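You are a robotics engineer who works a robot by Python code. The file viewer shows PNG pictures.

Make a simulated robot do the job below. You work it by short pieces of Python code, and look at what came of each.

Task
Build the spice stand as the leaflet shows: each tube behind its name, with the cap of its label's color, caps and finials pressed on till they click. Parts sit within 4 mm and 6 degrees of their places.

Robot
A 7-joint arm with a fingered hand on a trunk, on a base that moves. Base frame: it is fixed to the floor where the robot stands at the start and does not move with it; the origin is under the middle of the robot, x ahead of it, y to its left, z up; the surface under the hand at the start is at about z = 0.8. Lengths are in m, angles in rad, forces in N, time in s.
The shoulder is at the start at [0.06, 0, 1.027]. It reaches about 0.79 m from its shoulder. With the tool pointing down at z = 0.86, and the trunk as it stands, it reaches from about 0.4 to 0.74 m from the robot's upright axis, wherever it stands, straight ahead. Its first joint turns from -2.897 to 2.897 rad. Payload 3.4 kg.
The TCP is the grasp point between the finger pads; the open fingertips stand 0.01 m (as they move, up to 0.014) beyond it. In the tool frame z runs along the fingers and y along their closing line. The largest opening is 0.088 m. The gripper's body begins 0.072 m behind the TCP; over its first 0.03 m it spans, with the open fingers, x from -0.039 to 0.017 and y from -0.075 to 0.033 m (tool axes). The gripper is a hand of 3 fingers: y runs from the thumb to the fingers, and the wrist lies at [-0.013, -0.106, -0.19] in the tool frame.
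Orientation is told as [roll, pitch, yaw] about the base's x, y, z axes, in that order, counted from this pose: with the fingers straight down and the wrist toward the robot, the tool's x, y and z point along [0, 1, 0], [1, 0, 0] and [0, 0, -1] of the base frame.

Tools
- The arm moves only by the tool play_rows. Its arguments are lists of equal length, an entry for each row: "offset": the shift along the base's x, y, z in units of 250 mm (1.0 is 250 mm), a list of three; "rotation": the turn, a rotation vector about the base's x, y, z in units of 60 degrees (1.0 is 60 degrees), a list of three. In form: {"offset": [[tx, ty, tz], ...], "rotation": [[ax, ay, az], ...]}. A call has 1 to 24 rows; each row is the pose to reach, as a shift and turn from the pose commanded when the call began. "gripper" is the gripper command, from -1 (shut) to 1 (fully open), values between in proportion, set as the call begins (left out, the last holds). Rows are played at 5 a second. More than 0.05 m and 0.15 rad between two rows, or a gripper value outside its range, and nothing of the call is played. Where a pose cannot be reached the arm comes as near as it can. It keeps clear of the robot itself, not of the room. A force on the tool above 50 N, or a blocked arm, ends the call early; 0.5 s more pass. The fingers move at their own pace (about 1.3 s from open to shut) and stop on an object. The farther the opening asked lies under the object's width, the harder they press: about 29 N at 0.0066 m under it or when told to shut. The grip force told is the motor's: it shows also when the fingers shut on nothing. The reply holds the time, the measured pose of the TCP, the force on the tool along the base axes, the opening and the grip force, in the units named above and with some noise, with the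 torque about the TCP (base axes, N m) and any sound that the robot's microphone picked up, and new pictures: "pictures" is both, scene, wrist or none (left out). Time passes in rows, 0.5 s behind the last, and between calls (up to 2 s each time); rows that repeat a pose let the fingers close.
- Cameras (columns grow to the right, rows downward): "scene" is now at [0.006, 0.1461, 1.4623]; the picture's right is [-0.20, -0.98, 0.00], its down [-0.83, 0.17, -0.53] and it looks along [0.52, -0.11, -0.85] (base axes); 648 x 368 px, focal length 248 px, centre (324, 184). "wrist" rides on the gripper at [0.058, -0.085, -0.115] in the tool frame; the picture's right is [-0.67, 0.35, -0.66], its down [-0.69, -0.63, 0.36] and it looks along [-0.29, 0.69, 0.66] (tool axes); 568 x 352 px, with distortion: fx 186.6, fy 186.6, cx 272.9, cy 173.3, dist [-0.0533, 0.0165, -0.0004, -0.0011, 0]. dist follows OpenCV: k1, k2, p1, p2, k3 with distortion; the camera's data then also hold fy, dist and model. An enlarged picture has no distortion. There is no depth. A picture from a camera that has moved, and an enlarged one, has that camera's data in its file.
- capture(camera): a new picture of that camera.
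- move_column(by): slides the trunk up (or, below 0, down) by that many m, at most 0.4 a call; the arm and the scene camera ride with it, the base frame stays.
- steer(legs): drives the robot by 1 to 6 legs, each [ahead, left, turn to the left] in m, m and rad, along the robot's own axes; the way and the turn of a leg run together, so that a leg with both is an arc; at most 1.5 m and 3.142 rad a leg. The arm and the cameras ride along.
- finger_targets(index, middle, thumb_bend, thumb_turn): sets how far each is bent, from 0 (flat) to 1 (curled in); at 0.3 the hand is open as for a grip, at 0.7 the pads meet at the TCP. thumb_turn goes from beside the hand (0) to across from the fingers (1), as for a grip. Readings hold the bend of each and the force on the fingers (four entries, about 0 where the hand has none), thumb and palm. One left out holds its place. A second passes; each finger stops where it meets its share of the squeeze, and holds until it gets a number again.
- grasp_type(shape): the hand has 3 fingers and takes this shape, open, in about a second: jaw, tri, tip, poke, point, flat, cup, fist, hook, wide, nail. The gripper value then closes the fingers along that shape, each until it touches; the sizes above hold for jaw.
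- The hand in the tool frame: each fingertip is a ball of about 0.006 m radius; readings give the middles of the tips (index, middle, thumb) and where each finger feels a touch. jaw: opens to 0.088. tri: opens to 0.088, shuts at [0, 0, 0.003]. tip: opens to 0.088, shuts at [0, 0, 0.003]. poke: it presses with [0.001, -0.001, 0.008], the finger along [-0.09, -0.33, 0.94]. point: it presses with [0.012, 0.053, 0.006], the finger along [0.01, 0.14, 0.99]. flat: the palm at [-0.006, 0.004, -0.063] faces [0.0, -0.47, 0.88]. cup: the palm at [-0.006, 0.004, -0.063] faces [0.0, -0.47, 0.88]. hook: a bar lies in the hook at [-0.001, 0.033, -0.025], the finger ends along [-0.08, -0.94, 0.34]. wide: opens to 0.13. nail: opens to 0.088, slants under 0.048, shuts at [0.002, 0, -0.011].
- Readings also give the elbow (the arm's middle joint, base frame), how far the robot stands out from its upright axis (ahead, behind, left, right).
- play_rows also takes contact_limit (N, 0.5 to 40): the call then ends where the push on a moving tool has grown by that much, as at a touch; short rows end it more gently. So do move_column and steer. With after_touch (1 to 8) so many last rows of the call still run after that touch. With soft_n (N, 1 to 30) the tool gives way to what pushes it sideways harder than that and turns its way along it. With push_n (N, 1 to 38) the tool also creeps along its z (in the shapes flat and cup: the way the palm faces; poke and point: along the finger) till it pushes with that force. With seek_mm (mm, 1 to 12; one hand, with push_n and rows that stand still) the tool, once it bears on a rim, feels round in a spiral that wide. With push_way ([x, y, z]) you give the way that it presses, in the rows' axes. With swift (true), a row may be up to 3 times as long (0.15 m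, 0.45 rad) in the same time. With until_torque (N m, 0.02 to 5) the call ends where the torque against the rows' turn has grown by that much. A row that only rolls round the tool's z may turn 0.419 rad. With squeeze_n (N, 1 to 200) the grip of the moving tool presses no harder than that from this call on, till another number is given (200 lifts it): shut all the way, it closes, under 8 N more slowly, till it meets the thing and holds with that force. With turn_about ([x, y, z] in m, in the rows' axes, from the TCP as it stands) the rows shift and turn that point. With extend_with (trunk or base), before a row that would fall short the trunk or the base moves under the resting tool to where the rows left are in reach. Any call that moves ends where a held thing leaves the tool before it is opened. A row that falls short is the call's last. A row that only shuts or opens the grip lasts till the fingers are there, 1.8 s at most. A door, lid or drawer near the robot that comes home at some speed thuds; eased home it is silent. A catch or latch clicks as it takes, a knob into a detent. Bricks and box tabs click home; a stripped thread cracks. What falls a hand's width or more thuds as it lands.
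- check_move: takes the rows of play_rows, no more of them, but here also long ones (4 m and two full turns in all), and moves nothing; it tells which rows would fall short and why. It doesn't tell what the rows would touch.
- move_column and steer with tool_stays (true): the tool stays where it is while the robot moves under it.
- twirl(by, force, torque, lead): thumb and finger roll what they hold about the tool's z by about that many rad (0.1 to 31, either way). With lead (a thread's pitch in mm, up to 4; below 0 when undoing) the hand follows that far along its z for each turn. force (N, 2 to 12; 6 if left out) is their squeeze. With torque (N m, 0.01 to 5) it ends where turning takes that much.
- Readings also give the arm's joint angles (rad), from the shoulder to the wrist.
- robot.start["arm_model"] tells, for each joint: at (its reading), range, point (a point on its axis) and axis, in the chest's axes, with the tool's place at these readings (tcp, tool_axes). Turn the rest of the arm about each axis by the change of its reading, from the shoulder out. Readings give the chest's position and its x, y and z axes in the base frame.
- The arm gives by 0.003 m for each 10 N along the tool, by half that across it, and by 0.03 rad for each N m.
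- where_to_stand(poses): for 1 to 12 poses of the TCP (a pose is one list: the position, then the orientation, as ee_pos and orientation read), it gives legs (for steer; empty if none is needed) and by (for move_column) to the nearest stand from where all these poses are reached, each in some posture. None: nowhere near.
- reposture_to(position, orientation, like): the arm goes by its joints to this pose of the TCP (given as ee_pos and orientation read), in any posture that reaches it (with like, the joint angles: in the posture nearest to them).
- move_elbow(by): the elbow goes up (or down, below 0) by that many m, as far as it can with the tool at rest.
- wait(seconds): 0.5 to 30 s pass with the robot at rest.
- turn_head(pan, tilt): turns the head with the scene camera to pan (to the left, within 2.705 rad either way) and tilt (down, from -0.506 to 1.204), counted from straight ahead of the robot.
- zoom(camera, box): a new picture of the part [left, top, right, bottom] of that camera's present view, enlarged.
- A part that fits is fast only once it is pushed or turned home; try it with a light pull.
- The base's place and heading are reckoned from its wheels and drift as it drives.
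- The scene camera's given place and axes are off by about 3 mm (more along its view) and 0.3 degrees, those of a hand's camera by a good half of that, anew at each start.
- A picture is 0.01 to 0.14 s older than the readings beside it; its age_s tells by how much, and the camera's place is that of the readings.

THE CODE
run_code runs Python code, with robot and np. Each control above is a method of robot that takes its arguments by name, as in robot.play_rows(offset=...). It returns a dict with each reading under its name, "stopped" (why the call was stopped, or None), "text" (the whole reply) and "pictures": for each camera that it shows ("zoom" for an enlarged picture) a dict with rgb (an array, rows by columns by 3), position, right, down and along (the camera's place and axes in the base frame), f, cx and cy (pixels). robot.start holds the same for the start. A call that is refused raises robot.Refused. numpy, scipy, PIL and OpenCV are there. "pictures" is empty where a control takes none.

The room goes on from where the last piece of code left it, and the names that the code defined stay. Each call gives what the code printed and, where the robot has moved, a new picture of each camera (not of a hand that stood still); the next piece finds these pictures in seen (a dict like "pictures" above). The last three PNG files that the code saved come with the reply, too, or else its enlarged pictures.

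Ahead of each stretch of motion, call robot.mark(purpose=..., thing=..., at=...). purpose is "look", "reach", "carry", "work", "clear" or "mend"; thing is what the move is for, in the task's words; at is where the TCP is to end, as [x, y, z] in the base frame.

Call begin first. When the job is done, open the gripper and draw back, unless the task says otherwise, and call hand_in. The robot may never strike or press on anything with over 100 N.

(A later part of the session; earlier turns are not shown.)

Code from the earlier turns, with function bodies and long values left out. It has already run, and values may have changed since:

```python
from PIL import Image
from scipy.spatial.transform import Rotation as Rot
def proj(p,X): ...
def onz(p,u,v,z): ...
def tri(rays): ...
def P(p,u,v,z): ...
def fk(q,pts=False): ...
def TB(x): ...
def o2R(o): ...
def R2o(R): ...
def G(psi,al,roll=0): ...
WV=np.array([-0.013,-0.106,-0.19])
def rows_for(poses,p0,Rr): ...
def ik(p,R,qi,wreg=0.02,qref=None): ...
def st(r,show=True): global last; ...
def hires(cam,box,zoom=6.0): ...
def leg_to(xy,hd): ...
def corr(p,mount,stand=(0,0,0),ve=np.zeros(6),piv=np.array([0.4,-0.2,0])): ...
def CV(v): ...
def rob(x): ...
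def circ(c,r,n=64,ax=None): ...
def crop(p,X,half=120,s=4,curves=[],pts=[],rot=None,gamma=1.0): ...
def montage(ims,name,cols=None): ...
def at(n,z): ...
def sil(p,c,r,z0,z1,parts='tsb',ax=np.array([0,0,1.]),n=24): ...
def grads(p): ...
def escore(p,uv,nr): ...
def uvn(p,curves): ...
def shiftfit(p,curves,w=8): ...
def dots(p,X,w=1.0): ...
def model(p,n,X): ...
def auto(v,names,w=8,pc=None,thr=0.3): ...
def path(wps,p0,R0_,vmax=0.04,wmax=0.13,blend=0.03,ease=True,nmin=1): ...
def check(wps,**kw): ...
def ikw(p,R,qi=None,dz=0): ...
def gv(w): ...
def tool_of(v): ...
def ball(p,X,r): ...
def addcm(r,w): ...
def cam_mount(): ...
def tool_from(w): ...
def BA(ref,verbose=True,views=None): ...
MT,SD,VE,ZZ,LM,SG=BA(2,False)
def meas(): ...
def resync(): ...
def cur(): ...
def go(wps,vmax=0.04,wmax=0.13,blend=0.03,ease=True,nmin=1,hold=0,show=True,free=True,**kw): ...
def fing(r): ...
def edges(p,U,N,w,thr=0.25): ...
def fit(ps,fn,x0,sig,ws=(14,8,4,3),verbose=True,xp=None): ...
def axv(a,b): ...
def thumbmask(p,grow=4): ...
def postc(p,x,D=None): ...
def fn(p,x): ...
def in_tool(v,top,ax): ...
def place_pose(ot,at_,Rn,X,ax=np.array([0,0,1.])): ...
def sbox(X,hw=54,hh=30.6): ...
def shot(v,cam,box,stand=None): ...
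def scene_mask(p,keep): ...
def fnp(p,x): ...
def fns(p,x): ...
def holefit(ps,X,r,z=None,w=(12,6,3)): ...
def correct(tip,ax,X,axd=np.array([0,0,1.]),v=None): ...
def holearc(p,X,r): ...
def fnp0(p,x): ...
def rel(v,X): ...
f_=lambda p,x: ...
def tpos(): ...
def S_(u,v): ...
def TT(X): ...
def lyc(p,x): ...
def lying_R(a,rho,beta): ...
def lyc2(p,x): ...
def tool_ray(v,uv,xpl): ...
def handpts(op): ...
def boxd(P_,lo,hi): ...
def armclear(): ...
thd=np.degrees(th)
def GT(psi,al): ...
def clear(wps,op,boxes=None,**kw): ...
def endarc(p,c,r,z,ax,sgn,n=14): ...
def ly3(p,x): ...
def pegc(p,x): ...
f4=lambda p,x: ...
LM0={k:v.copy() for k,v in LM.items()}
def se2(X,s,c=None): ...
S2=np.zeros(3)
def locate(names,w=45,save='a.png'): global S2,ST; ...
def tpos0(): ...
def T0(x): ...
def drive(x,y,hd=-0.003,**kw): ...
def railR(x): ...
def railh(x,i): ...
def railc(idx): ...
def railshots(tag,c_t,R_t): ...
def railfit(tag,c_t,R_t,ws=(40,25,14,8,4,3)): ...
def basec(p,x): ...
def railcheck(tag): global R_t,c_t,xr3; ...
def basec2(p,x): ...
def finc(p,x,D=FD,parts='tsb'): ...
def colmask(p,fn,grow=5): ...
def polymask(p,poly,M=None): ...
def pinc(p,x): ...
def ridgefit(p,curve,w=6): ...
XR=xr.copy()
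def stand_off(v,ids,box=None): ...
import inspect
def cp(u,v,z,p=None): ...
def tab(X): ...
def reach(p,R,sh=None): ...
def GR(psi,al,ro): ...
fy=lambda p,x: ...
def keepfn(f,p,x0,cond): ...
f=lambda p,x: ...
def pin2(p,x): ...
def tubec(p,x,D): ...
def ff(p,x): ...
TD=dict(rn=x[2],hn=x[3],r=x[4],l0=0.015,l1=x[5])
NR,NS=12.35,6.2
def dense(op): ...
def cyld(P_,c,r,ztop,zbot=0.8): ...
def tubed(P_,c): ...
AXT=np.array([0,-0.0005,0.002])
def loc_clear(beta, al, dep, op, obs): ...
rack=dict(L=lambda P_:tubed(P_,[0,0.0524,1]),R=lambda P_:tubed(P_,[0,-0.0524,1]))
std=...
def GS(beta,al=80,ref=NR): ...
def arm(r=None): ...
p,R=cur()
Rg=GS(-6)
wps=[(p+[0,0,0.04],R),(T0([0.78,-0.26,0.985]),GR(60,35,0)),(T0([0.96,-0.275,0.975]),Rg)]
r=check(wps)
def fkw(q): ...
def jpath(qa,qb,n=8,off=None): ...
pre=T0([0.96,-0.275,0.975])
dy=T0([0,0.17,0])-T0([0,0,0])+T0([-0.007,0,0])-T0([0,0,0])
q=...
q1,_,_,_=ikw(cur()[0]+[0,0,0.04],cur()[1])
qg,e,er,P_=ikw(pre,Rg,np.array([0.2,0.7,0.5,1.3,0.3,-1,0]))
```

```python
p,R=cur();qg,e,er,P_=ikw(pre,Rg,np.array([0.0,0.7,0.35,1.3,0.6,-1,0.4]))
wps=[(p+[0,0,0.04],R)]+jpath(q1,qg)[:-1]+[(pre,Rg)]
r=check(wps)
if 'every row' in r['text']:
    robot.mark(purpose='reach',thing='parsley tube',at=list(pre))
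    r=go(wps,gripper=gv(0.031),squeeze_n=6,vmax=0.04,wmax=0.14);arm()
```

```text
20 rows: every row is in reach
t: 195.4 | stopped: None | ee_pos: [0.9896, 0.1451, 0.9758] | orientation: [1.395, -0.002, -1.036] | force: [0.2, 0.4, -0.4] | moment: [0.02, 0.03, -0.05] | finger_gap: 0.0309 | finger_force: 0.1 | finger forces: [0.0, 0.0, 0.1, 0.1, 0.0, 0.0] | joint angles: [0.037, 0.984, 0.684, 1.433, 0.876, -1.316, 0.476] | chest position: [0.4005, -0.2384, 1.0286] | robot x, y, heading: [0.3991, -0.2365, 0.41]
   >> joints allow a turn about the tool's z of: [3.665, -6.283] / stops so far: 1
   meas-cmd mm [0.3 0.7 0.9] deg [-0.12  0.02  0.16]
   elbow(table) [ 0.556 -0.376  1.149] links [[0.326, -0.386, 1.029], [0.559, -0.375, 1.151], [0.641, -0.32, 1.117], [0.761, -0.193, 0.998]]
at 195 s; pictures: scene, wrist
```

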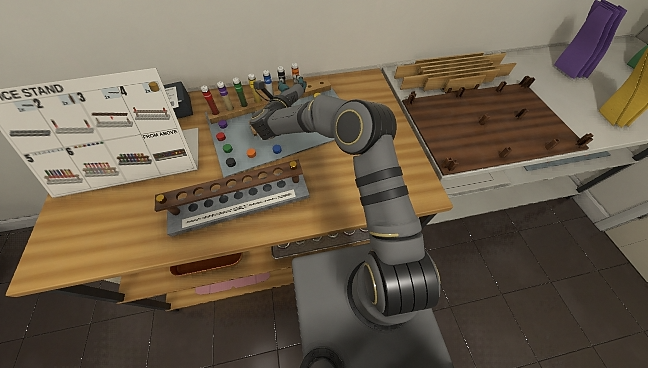

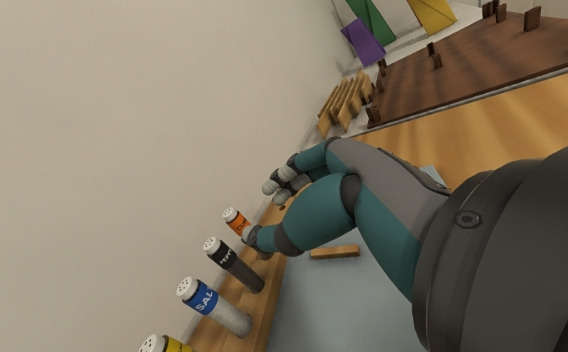

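```python
pl1=shot('sLf1','scene',[140,55,235,180]);LM1={k:v.copy() for k,v in LM.items()};S2a=S2.copy()
pS=shot('sSt1','scene',[148,150,312,240])
Image.fromarray(pS['rgb']).save('b.png')
robot.mark(purpose='reach',thing='parsley tube',at=list(T0([0.955,-0.10,0.975])))
r=drive(0.259,-0.208,hd=-0.005)
pc=locate(['h1','h2','h3','h4','black','green','red','purple','orange','paprika','garlic'],save=None)
pl2=shot('sLf2','scene',[170,55,285,180])
montage([pl1['rgb'],pl2['rgb']],'a.png')
```

```text
t: 197.1 | stopped: None | ee_pos: [0.9166, 0.2949, 0.9764] | orientation: [1.395, -0.003, -1.034] | force: [-0.1, -0.9, 0.9] | moment: [-0.03, 0.01, -0.01] | finger_gap: 0.0309 | finger_force: 0.0 | finger forces: [0.0, 0.0, 0.1, 0.0, 0.1, 0.0] | joint angles: [0.037, 0.984, 0.684, 1.435, 0.876, -1.316, 0.476] | chest position: [0.3285, -0.0897, 1.0275] | robot x, y, heading: [0.3286, -0.0901, 0.415]
   >> stops so far: 1
   leg [-0.0075  0.1735  0.0053] now [ 0.2606 -0.2191 -0.0053]
locate L104 [ 0.0036  0.0001 -0.0043] n 9 med 0.11 {}
   robot in table frame [ 0.2597 -0.2177 -0.0047]
at 197 s; pictures: scene, wrist, b.png, a.png
```

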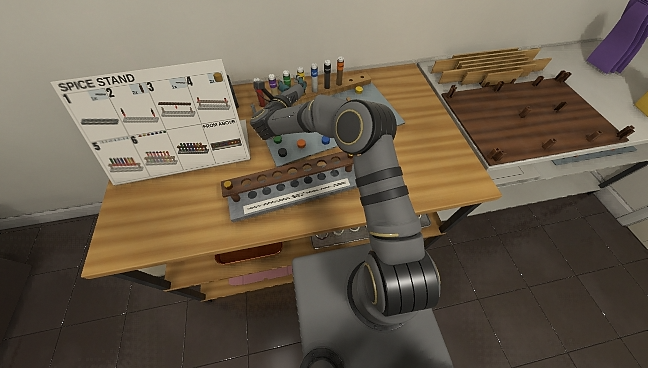

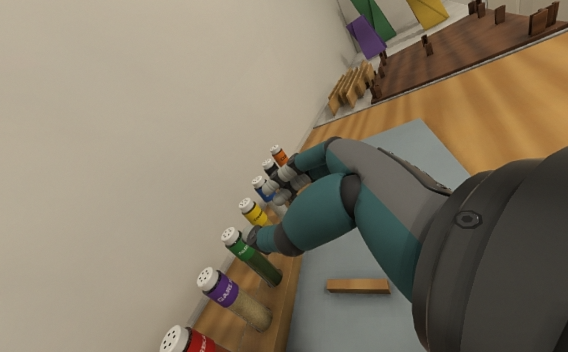

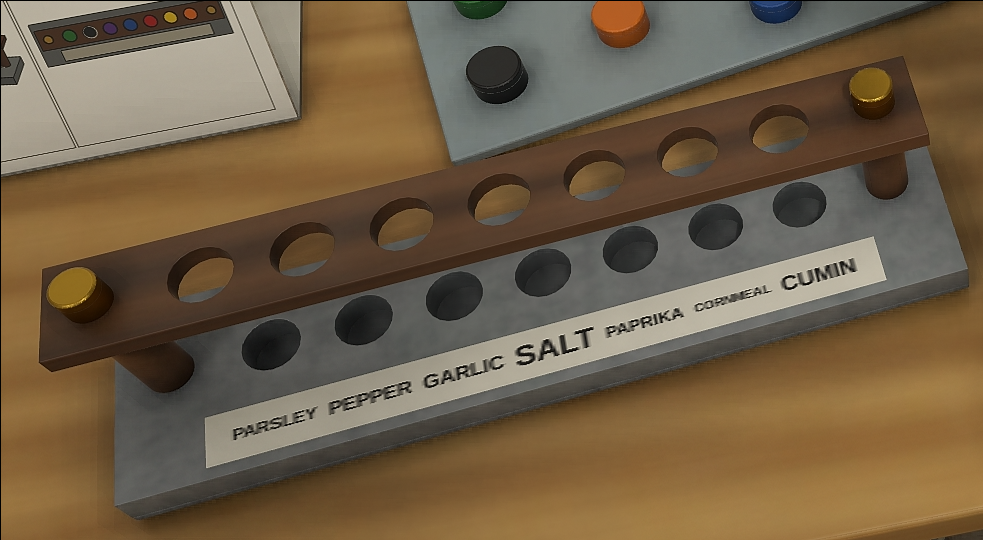

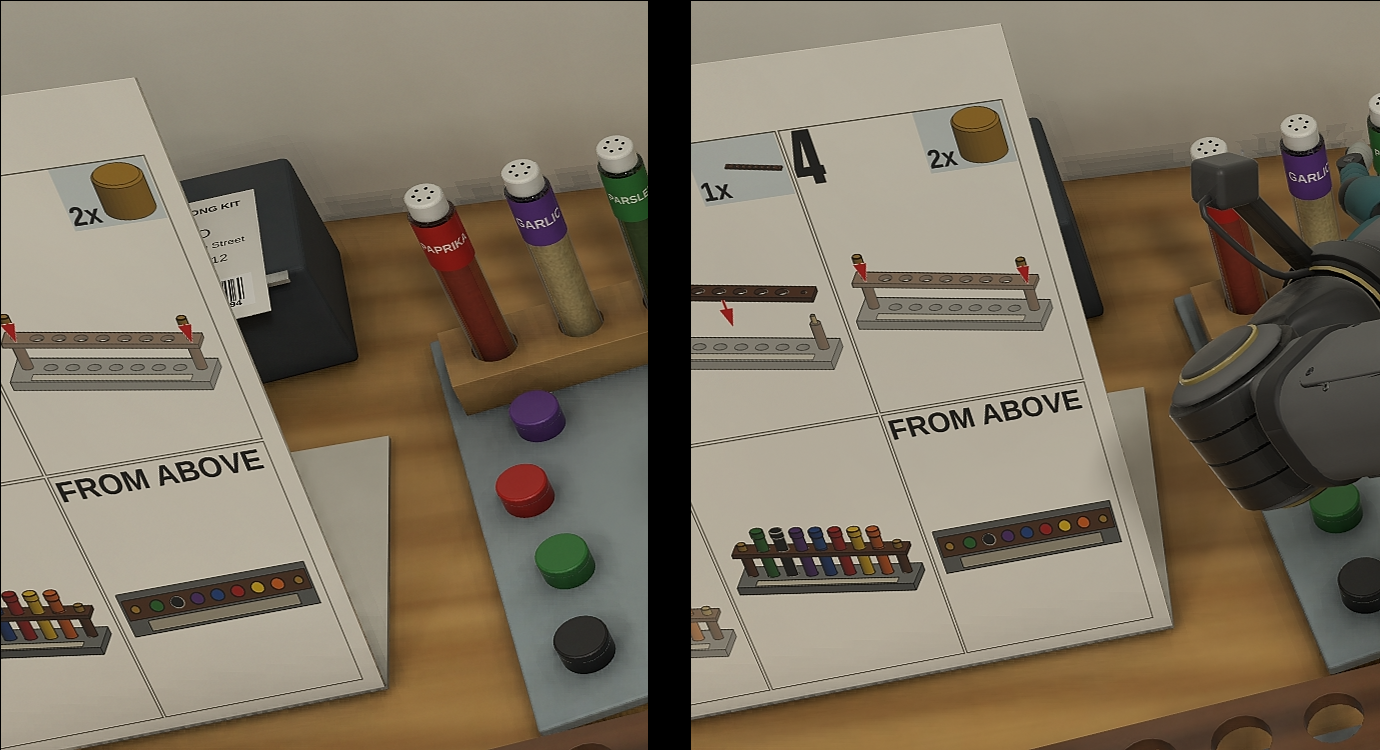

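```python
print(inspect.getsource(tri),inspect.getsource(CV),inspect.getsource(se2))
def tri2(a,ua,b,ub):
    A=np.zeros((3,3));B=np.zeros(3)
    for p,u in ((a,ua),(b,ub)):
        o=np.array(p['position']);d=onz(p,u[0],u[1],0.8)-o;d/=np.linalg.norm(d);M=np.eye(3)-np.outer(d,d);A+=M;B+=M@o
    return np.linalg.solve(A,B)
sh_=LM['garlic']-LM1['garlic'];pa=dict(pl1,position=pl1['position']+sh_);print(sh_)
for n,ua,ub in (('top',(135,78),(311,24)),('bot',(385,689),(481,626)),('back',(389,436),(454,388)),('garlic',(520,172),(610,127))): print(n,tab(tri2(pa,ua,pl2,ub)))
for n,b in (('parsley',-6),('parsley',-4),('pepper',-5),('garlic',10),('salt',10),('paprika',10)):
    print(n,b,[round(reach(LM[n]-[0,0,0.02]-GS(b,al)@AXT,GS(b,al)),4) for al in (76,80,84)],tab(LM[n]-[0,0,0.02]+GS(b)@WV).round(3))
print(check([(LM['parsley']+[0,0,0.02],GS(-6)),(LM['parsley']-[0,0,0.02]-GS(-6)@AXT,GS(-6))])['text'])
```

```text
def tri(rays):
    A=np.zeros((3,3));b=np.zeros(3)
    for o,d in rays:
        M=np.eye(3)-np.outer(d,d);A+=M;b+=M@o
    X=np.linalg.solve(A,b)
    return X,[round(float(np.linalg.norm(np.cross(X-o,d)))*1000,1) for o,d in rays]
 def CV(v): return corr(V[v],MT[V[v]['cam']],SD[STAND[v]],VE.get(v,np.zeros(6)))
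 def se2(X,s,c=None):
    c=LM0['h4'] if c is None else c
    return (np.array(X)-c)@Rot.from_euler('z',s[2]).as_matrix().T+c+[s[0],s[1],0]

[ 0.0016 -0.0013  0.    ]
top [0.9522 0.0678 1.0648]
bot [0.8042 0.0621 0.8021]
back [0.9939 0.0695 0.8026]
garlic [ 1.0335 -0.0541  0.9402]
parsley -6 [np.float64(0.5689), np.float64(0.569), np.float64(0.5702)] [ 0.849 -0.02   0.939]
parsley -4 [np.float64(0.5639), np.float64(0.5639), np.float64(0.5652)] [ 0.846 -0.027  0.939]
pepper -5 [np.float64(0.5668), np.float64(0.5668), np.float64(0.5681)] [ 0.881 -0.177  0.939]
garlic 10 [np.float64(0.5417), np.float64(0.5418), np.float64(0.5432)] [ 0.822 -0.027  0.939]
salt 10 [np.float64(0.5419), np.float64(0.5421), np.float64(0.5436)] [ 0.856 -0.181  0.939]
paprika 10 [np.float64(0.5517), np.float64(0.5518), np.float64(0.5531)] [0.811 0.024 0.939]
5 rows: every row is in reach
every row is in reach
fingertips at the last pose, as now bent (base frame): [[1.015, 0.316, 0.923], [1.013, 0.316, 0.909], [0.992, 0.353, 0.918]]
at 197 s; pictures: scene, wrist
```

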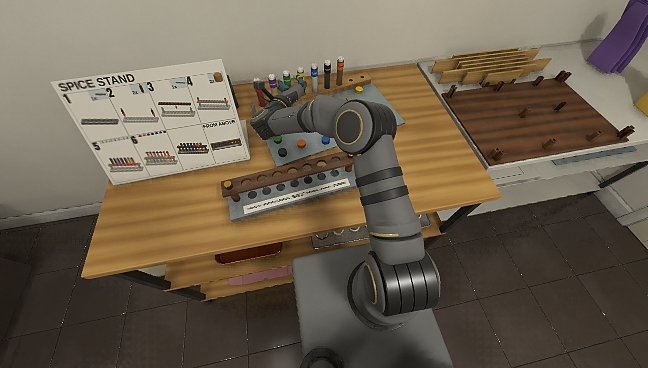

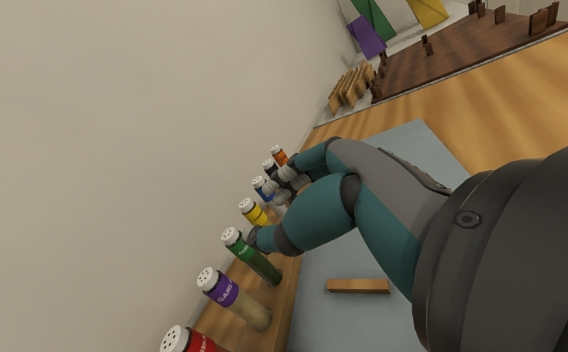

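```python
DEP=0.020
def tube_pose(top,R): 
    p=np.array(top)-R@AXT;p[2]=top[2]-DEP;return p
def wshot(v,Xs,m=22):
    w=robot.capture(camera='wrist')['pictures']['wrist'];uv=proj(corr(w,MT['wrist']),np.array(Xs))
    return shot(v,'wrist',[max(0,uv[:,0].min()-m),max(0,uv[:,1].min()-m),min(568,uv[:,0].max()+m),min(352,uv[:,1].max()+m)])
Rg=GS(-5.5);pg=tube_pose(LM['parsley'],Rg);ph=pg+[0,0,0.041]
robot.mark(purpose='reach',thing='parsley tube',at=list(pg))
r=go([(ph+[0,0,0.008]-0.03*np.r_[Rg[:2,2],0],Rg),(ph,Rg)],vmax=0.025,blend=0.02);fing(r);arm()
pw=wshot('w60',[LM[n]-[0,0,d] for n in ('garlic','parsley','cornmeal') for d in (0,0.05)])
cs=sum([tubec(pw,LM[n],TD) for n in ('garlic','parsley','cornmeal')],[])
montage([crop(pw,LM['parsley']-[0,0,0.01],(520,300),1.3,rot='up',curves=cs)],'a.png')
```

```text
t: 199.6 | stopped: None | ee_pos: [1.0013, 0.3316, 0.9595] | orientation: [1.395, -0.003, -1.034] | force: [-0.1, -0.1, 1.0] | moment: [0.0, -0.02, 0.01] | finger_gap: 0.0309 | finger_force: 0.0 | finger forces: [0.1, 0.0, 0.0, 0.0, 0.0, 0.0] | joint angles: [-0.152, 1.368, 0.637, 0.649, 0.89, -1.056, 0.183] | chest position: [0.3287, -0.0899, 1.0275] | robot x, y, heading: [0.3286, -0.0903, 0.415]
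   >> joints allow a turn about the tool's z of: [3.84, -6.283] / stops so far: 1
   meas-cmd mm [-0.5 -1.6 -1. ] deg [-0.17  0.02 -0.14]
   tips [[0.0045, 0.022, 0.0034], [-0.0088, 0.0208, 0.0029], [0.0003, -0.0218, 0.0031]] bend [0.56, 0.56, 0.57, 1.0]
   elbow(table) [ 0.574 -0.161  1.051] links [[0.321, -0.219, 1.028], [0.576, -0.161, 1.053], [0.675, -0.127, 1.047], [0.847, -0.024, 0.981]]
at 200 s; pictures: scene, wrist, a.png
```

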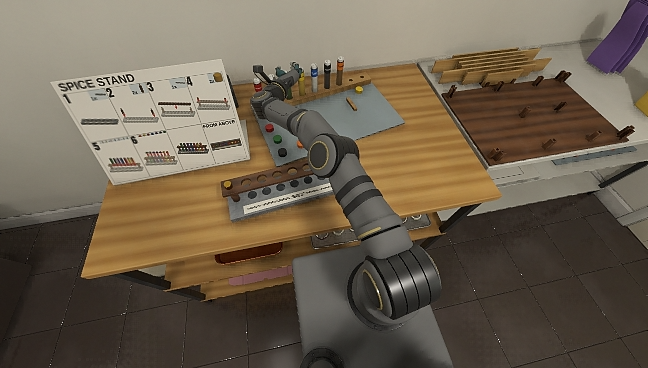

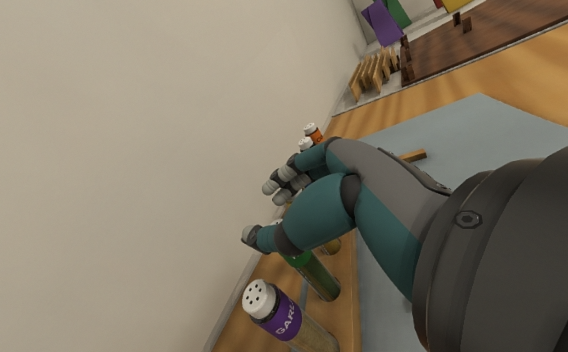

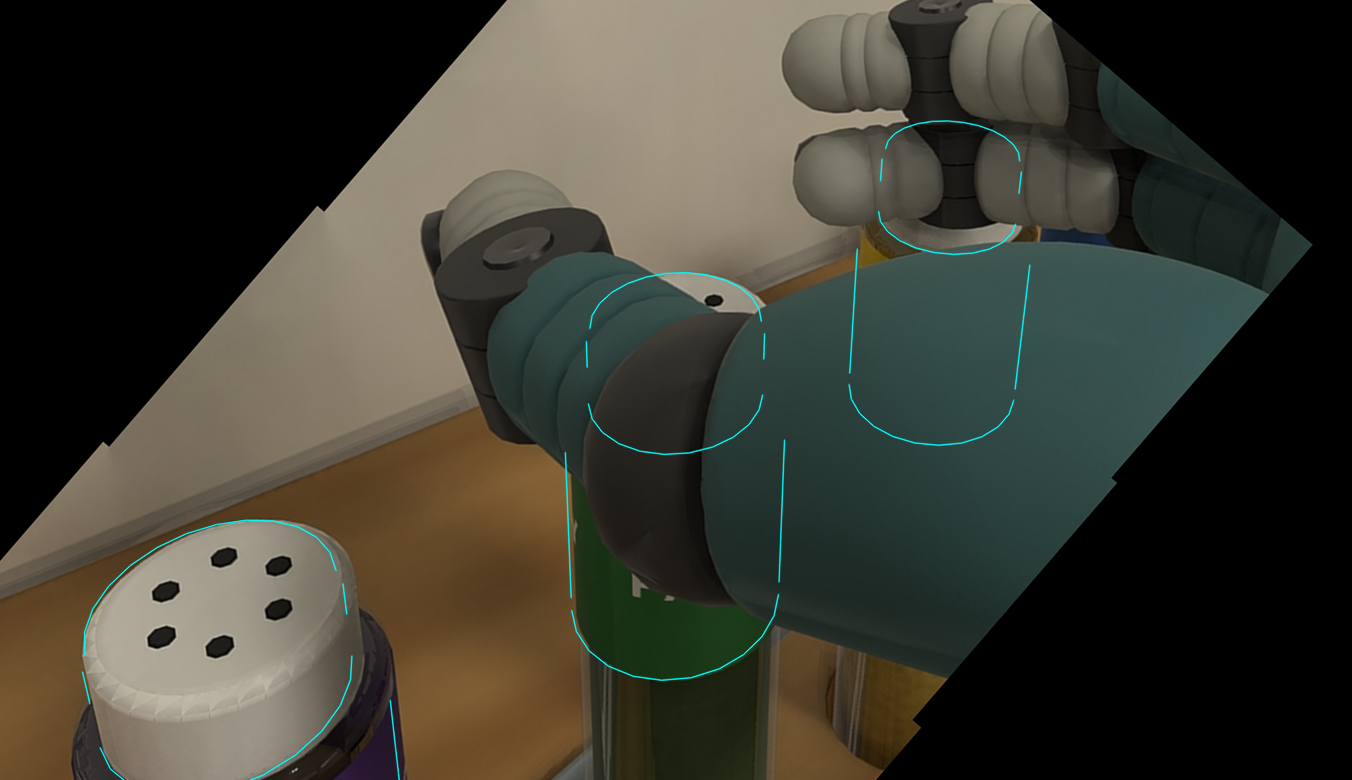

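```python
def lab_c(p,c): return sil(p,c,TD['r'],-TD['l1'],0,'b',n=14)
f=lambda p,x:tubec(p,LM['garlic']+x,TD)+lab_c(p,LM['parsley']+x)
x=fit([pw],f,np.zeros(3),[.002,.002,.002],ws=(20,12,8,4));print(x,'in tracked',rel('w60',LM['parsley']+x)-LM['parsley'])
im1=crop(pw,LM['garlic']*0.6+LM['parsley']*0.4-[0,0,0.02],(380,330),1.0,rot='up',curves=f(pw,x))
ps_=shot('s60','scene',sbox(LM['parsley']))
H,rr,lab=dense(0.031);p,R=cur()
im2=crop(ps_,LM['parsley']+[0,0,0.0],(130,110),3,curves=sum([tubec(ps_,LM[n],TD) for n in ('garlic','parsley','cornmeal')],[]),pts=[p+R@h for h in handpts(0.031)[0][[0,1,2,3,4,5,8,9,10]]])
montage([im1,im2],'a.png');offT=x
```

```text
fit n [73] inl 53 med 0.51 sig [0.0003 0.0001 0.0003]
[-0.0002 -0.0006  0.0001] in tracked [ 0.0001 -0.0001  0.0008]
at 200 s; pictures: a.png
```

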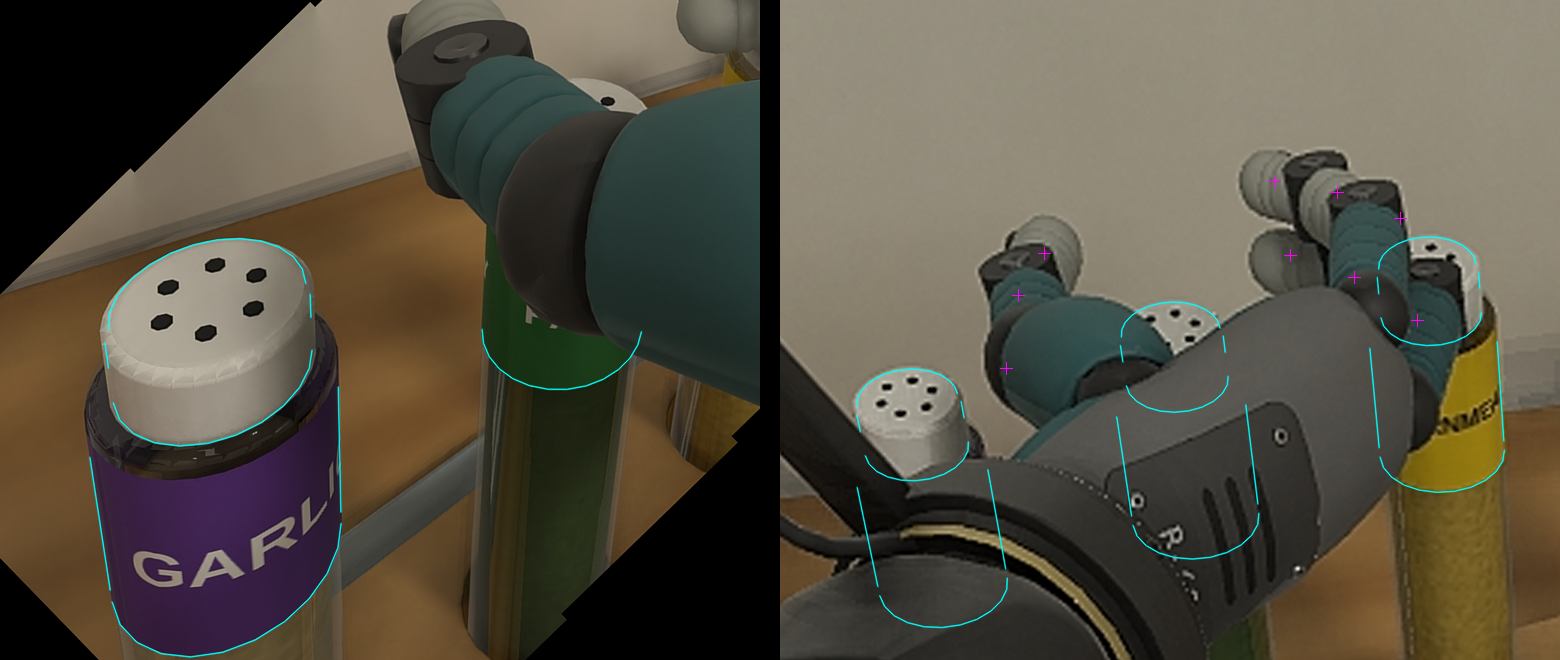

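```python
TD['rn']=0.0101
pg=tube_pose(rel('w60',LM['parsley']+offT),Rg)
r=go([(pg+[0,0,0.028],Rg),(pg,Rg)],vmax=0.005,blend=0.004,contact_limit=3.0);fing(r);arm()
pw=wshot('w61',[LM[n]-[0,0,d] for n in ('parsley',) for d in (-0.005,0.11)],30)
cs=sum([tubec(pw,LM[n],TD) for n in ('parsley',)],[])
ps_=shot('s61','scene',sbox(LM['parsley']))
montage([crop(pw,LM['parsley']-[0,0,0.035],(260,330),1.1,rot='up',curves=cs),crop(ps_,LM['parsley']-[0,0,0.02],(130,110),3,curves=sum([tubec(ps_,LM[n],TD) for n in ('garlic','parsley','cornmeal')],[]))],'a.png')
```

```text
t: 202.0 | stopped: None | ee_pos: [1.0001, 0.3347, 0.92] | orientation: [1.395, -0.001, -1.034] | force: [-0.3, 0.2, 0.1] | moment: [-0.01, 0.0, -0.01] | finger_gap: 0.0309 | finger_force: 0.1 | finger forces: [0.0, 0.1, 0.1, 0.0, 0.0, 0.0] | joint angles: [-0.188, 1.478, 0.613, 0.553, 0.864, -1.035, 0.225] | chest position: [0.3287, -0.0899, 1.0275] | robot x, y, heading: [0.3286, -0.0903, 0.415]
   >> joints allow a turn about the tool's z of: [3.665, -6.283] / stops so far: 1
   meas-cmd mm [-1.7  0.4 -0.7] deg [-0.11  0.08 -0.13]
   tips [[0.0045, 0.022, 0.0034], [-0.0088, 0.0208, 0.0029], [0.0003, -0.0218, 0.0031]] bend [0.56, 0.56, 0.57, 1.0]
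   elbow(table) [ 0.573 -0.153  1.025] links [[0.321, -0.219, 1.028], [0.575, -0.152, 1.024], [0.674, -0.12, 1.015], [0.847, -0.023, 0.941]]
at 202 s; pictures: scene, wrist, a.png
```

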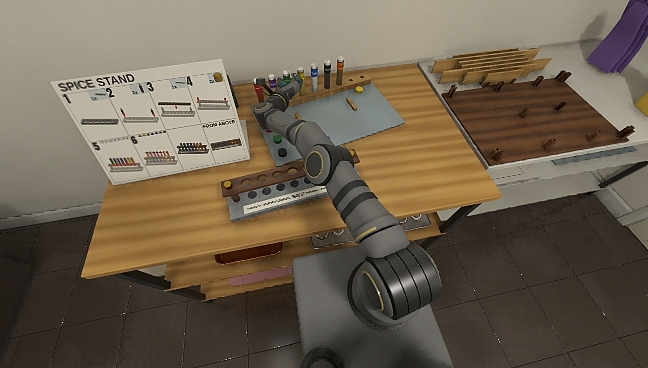

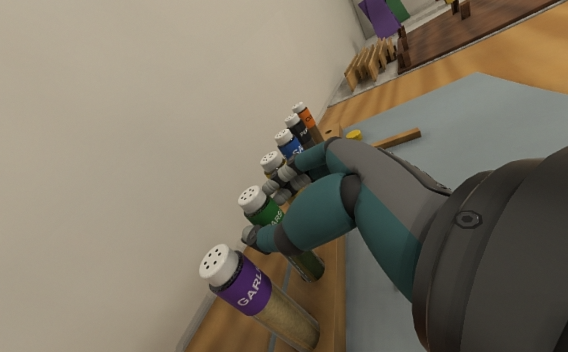

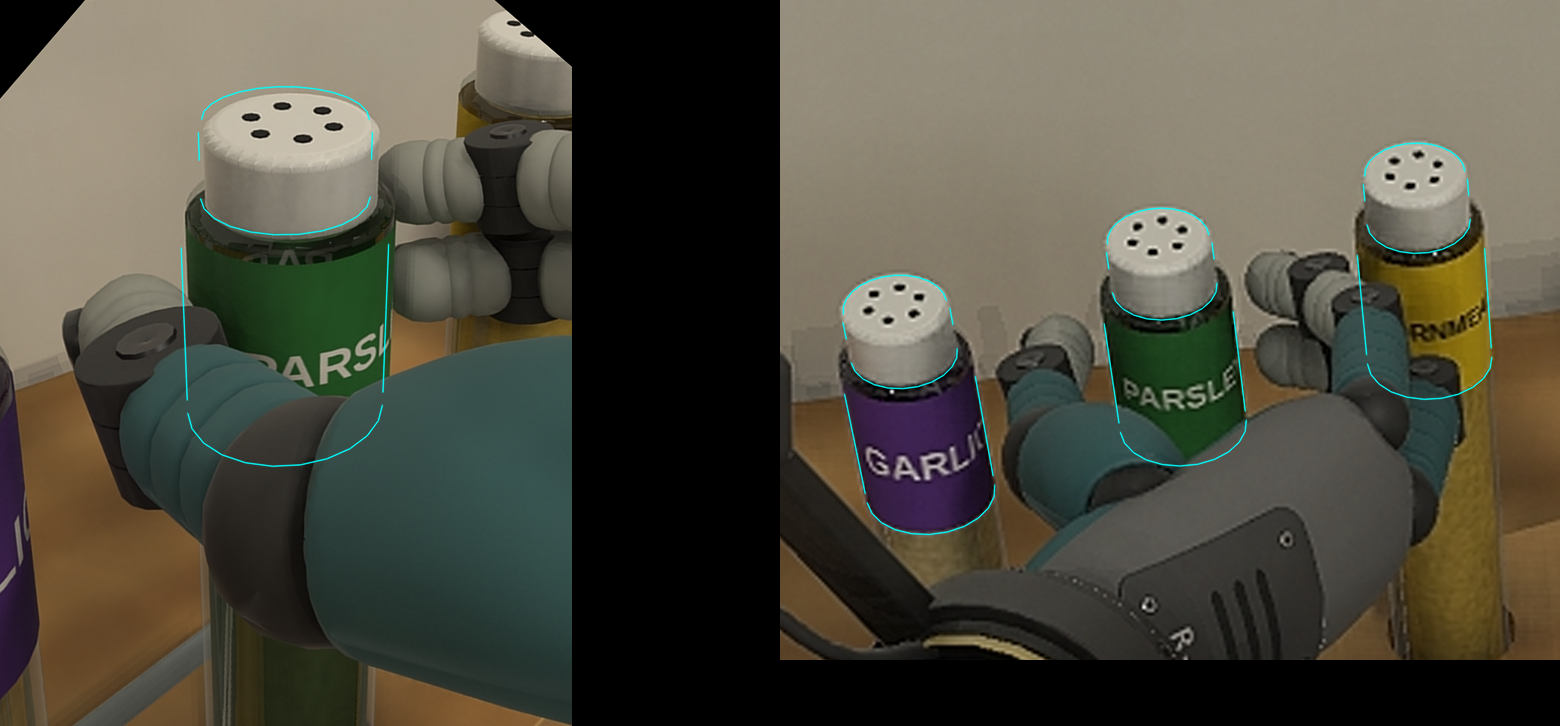

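```python
def tubetop(p,x,D=TD):
    ax=axv(x[3],x[4]) if len(x)>3 else np.array([0,0,1.]);c=np.array(x[:3])
    return sil(p,c,D['rn']-0.0005,0,-0.0005,'t',ax,16)+sil(p,c,D['rn'],-0.0085,-0.0025,'s',ax,5)+sil(p,c,D['rn'],-D['hn'],0,'b',ax,14)+sil(p,c,D['r'],-0.019,-0.013,'s',ax,5)
def tube_in_hand(v,top0,pw):
    x=fit([pw],tubetop,top0,[.002,.002,.002],ws=(20,12,8,4))
    t_,a_=in_tool(v,x,np.array([0,0,1.]));c=t_-a_*t_[0]/a_[0];print('   top',x,'tool',t_,'axis at x=0',c);return x,t_,c
x,t_,c=tube_in_hand('w61',LM['parsley'],pw)
montage([crop(pw,LM['parsley']-[0,0,0.015],(200,170),2,rot='up',curves=tubetop(pw,x))],'a.png')
```

```text
fit n [49] inl 41 med 0.46 sig [0.0007 0.0001 0.0003]
   top [1.0025 0.3343 0.9388] tool [ 0.0201 -0.0001 -0.001 ] axis at x=0 [ 0.     -0.0002  0.0026]
at 202 s; pictures: a.png
```

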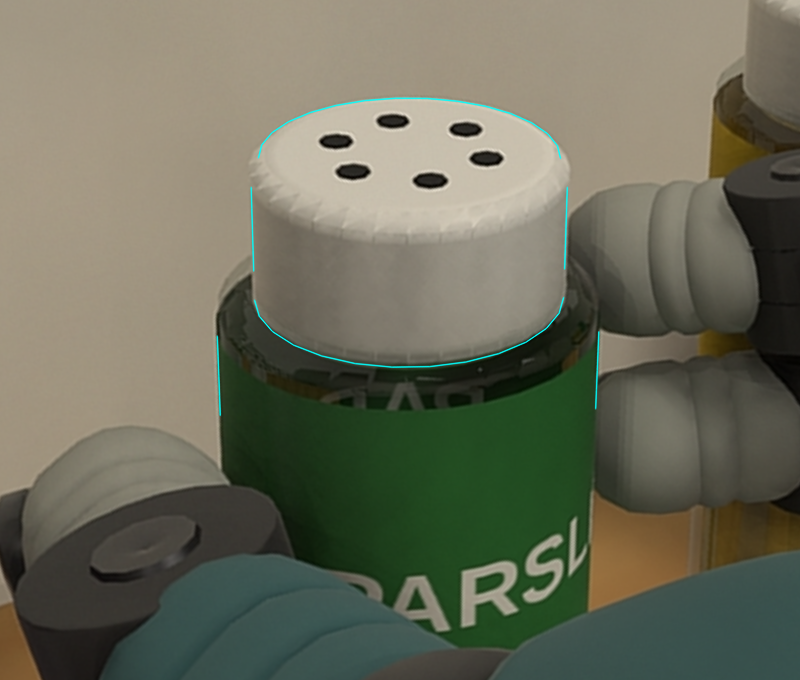

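```python
r=go([cur()],gripper=-1,free=False);fing(r)
pw=wshot('w62',[LM['parsley']-[0,0,d] for d in (-0.005,0.04)],30)
x,t_,c=tube_in_hand('w62',x,pw);im1=crop(pw,LM['parsley']-[0,0,0.015],(170,170),1.6,rot='up',curves=tubetop(pw,x))
if r['finger_force']>3 and r['finger_gap']>0.015:
    p,R=cur();robot.mark(purpose='carry',thing='parsley tube',at=list(LM['h1']+[0,0,0.092]))
    r=go([(p+[0,0,0.045],R)],vmax=0.012);fing(r)
    pt,Rt_=cur();top=pt+Rt_@t_
    pw=wshot('w63',[top-[0,0,d] for d in (-0.005,0.13)],30)
    ps_=shot('s63','scene',sbox(top-[0,0,0.06]))
    montage([im1,crop(pw,top-[0,0,0.05],(230,380),1.0,rot='up',curves=tubetop(pw,top))],'a.png')
```

```text
t: 203.3 | stopped: None | ee_pos: [1.0002, 0.3345, 0.9199] | orientation: [1.395, -0.001, -1.034] | force: [-0.2, -1.1, -0.6] | moment: [0.02, 0.03, -0.01] | finger_gap: 0.0218 | finger_force: 6.3 | finger forces: [4.4, 1.2, 0.1, 0.0, 5.8, 0.0] | joint angles: [-0.187, 1.478, 0.613, 0.553, 0.864, -1.035, 0.225] | chest position: [0.3287, -0.0898, 1.0275] | robot x, y, heading: [0.3286, -0.0903, 0.415]
   >> mean force: [0.17, 0.02, 0.04] / touch: [[0.0046, 0.0114, 0.0029], [-0.0085, 0.011, 0.0036], [0.0001, -0.0124, 0.0021]] / joints allow a turn about the tool's z of: [3.665, -6.283] / stops so far: 1
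   meas-cmd mm [-1.   0.1 -0.5] deg [-0.07  0.05 -0.1 ]
   tips [[0.0051, 0.0165, 0.0024], [-0.0092, 0.0167, 0.0031], [0.0011, -0.0172, 0.0016]] bend [0.61, 0.61, 0.6, 1.0]
   fit n [48] inl 42 med 0.5 sig [0.0008 0.0001 0.0003]
   top [1.0027 0.3343 0.9389] tool [ 0.0204 -0.0002 -0.0009] axis at x=0 [ 0.     -0.0002  0.0028]
t: 204.8 | stopped: None | ee_pos: [1.0016, 0.3337, 0.9631] | orientation: [1.394, 0.0, -1.034] | force: [-0.2, 0.6, 0.3] | moment: [0.06, -0.02, 0.01] | finger_gap: 0.0201 | finger_force: 6.4 | finger forces: [3.6, 1.5, 0.0, 0.0, 5.1, 0.0] | joint angles: [-0.154, 1.363, 0.637, 0.642, 0.899, -1.054, 0.169] | chest position: [0.3288, -0.0899, 1.0275] | robot x, y, heading: [0.3286, -0.0903, 0.415]
   >> touch: [[0.0048, 0.0124, 0.0042], [-0.0092, 0.0119, 0.0033], [-0.0007, -0.0131, 0.0019]] / joints allow a turn about the tool's z of: [3.84, -6.283] / stops so far: 1
   meas-cmd mm [ 0.1  0.1 -0.5] deg [-0.13  0.03 -0.13]
   tips [[0.0051, 0.0165, 0.0024], [-0.0095, 0.0159, 0.0027], [-0.0001, -0.0167, 0.0033]] bend [0.61, 0.61, 0.61, 1.0]
at 205 s; pictures: scene, wrist, a.png
```

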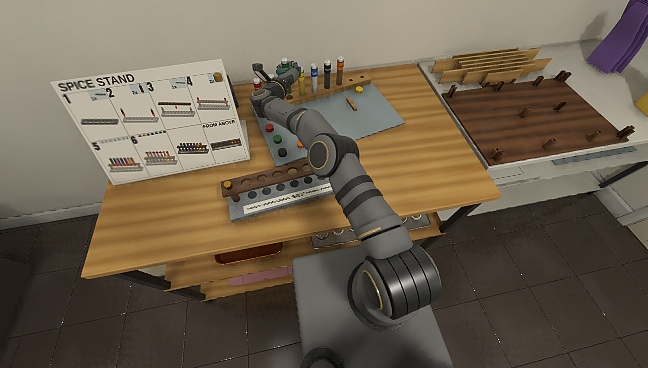

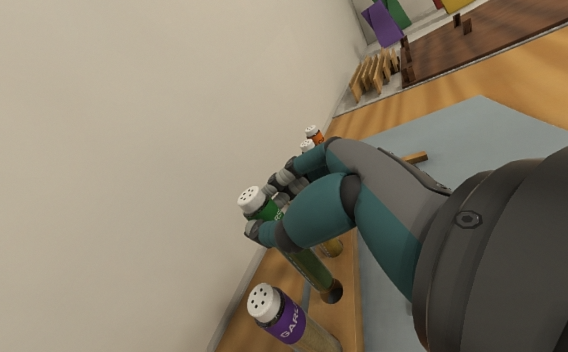

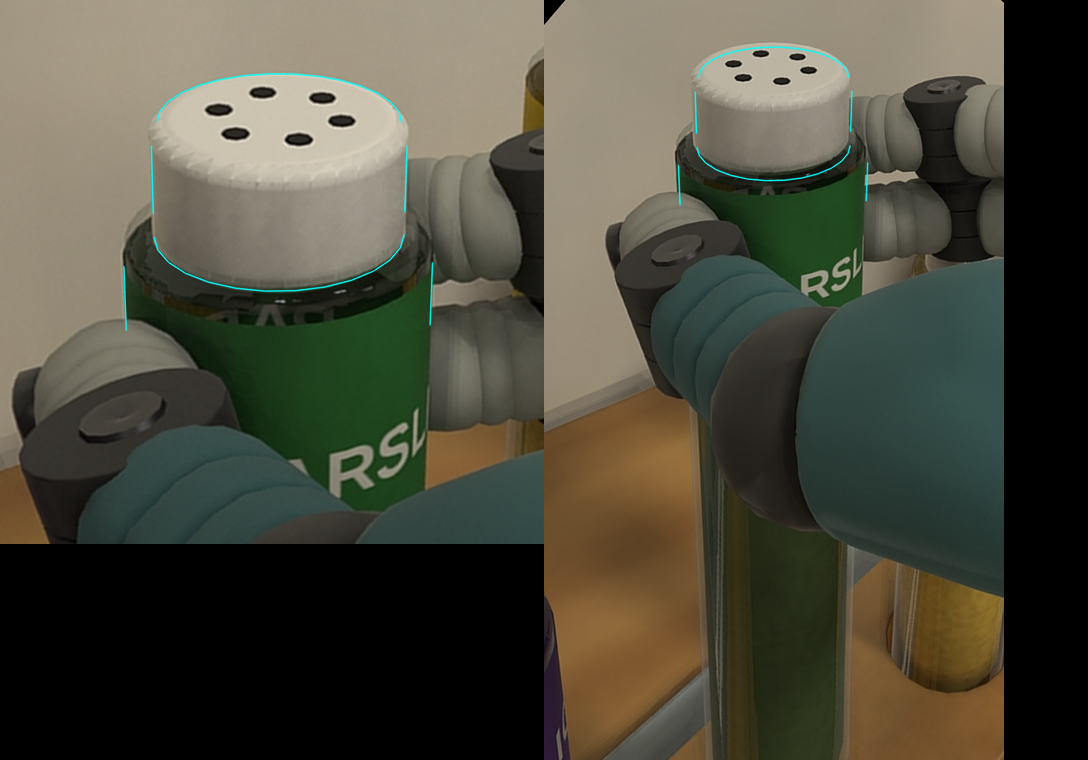

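```python
def tubefull(p,x,L=0.127):
    ax=axv(x[3],x[4]);c=np.array(x[:3]);L=x[5] if len(x)>5 else TD.get('L',L)
    return tubetop(p,x[:5])+sil(p,c,TD['r']-0.0001,-L+0.006,-0.066,'l',ax,14)+sil(p,c,TD['r']-0.0001,-L+0.006,-0.070,'r',ax,14)+sil(p,c,TD['r']-0.0005,-L,0,'b',ax,14)
montage([crop(pw,top-[0,0,0.105],(170,170),2.2,rot='up',gamma=0.7),crop(pw,top-[0,0,0.105],(170,170),2.2,rot='up',gamma=0.7,curves=tubefull(pw,np.r_[top,0,0,0.127]))],'a.png')
```

```text
at 205 s; pictures: a.png
```

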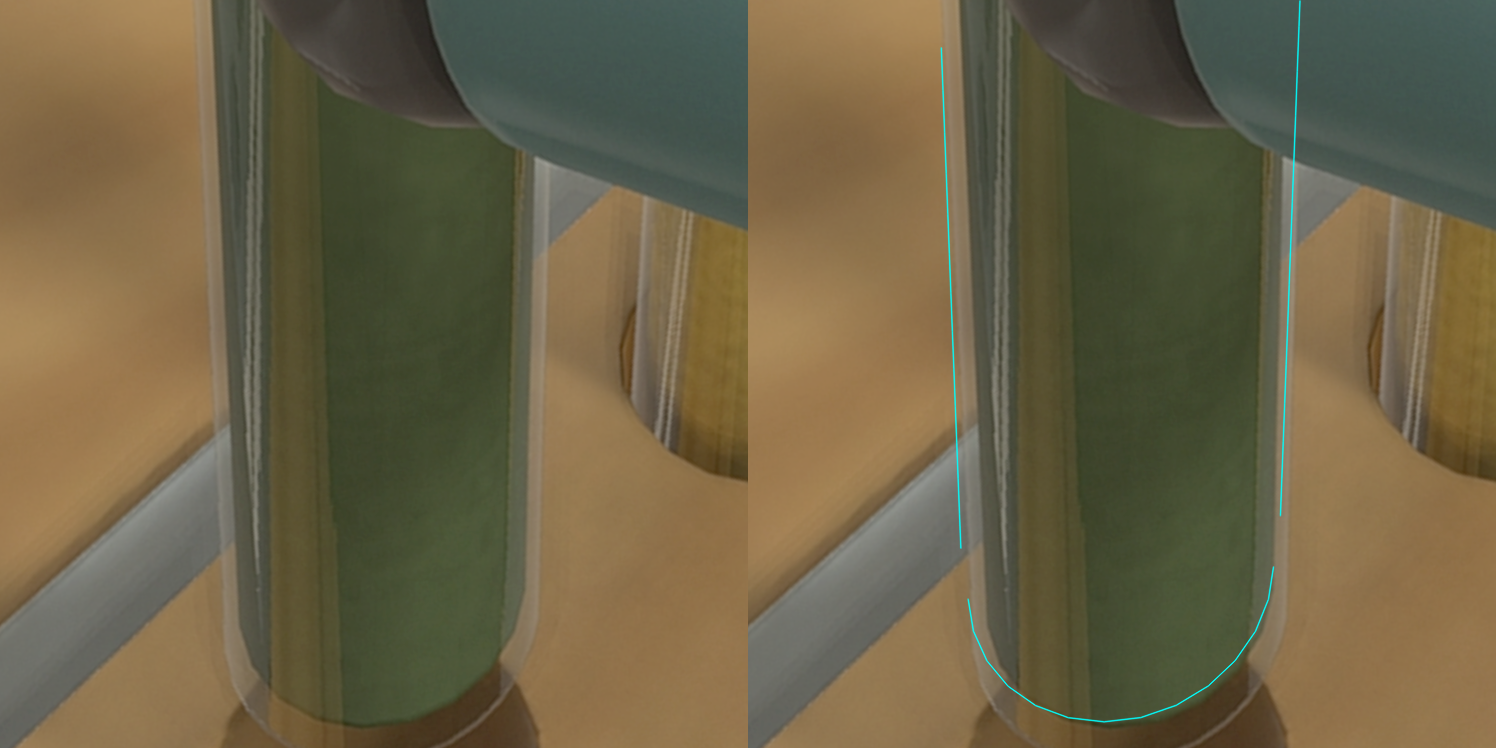

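```python
TD['L']=0.1315
def upd():
    global XRn
    return None
XR0=XR.copy();S2x=S2a.copy()
def RH(i):  # rail hole i in the current base frame
    a=railh(XR0,i);c=LM0['h4'];b=(a-[S2x[0],S2x[1],0]-c)@Rot.from_euler('z',S2x[2]).as_matrix()+c;return se2(b,S2)
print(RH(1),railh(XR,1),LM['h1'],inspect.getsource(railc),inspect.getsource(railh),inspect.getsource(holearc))
Rs=GS(0,ref=NS);top_t=t_.copy();top_t[0]-=0.0003
ph=RH(1)+[0,0,0.009+TD['L']]-Rs@top_t
p,R=cur()
wps=[(T0([0.99,-0.105,1.005]),R),(T0([0.80,-0.02,1.03]),GS(-2,ref=NS)),(ph+[0,0,0.012],Rs),(ph,Rs)]
r=check(wps+[(ph-[0,0,0.094],Rs)])
if 'every row' in r['text']:
    r=go(wps,vmax=0.035);fing(r);arm()
    pt,Rt_=cur();top=pt+Rt_@top_t
    pw=wshot('w64',[top-[0,0,d] for d in (-0.005,0.15)]+[RH(2),RH(3)],26)
    p_=robot.capture(camera='scene')['pictures']['scene'];uv=proj(corr(p_,MT['scene']),np.array([top,LM['h1'],RH(3)]))
    ps_=shot('s64','scene',[uv[:,0].min()-20,uv[:,1].min()-12,uv[:,0].max()+15,uv[:,1].max()+12])
    x0=np.r_[top,0,0]
    montage([crop(pw,top-[0,0,0.085],(300,480),0.85,rot='up',gamma=0.8,curves=tubefull(pw,x0)+[circ(RH(i),0.014) for i in (1,2,3)]),crop(ps_,top-[0,0,0.1],(200,200),2,gamma=0.8,curves=tubefull(ps_,x0)+[circ(RH(i),0.014) for i in (1,2,3)])],'a.png')
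```

```text
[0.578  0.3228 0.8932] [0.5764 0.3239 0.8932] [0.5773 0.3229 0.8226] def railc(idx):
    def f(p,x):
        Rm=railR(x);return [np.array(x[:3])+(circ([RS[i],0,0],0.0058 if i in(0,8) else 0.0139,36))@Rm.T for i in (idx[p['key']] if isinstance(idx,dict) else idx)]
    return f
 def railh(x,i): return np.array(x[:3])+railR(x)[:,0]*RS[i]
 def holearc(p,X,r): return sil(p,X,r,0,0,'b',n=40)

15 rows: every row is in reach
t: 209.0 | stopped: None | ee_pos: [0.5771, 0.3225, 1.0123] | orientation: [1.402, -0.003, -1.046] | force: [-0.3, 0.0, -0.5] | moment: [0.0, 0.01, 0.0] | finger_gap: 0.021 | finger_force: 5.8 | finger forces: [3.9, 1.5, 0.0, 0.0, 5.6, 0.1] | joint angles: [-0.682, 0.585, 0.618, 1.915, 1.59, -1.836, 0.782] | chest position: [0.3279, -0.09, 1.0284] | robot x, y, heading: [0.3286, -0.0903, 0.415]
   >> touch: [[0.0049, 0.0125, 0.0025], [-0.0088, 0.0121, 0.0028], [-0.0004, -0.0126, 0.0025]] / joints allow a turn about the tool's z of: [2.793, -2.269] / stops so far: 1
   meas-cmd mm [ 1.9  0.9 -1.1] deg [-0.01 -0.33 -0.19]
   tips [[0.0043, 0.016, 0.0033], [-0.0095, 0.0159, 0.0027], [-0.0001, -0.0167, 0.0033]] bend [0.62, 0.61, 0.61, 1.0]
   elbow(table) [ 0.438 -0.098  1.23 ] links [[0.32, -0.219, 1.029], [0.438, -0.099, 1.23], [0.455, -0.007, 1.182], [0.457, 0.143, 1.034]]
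at 209 s; pictures: scene, wrist, a.png
```

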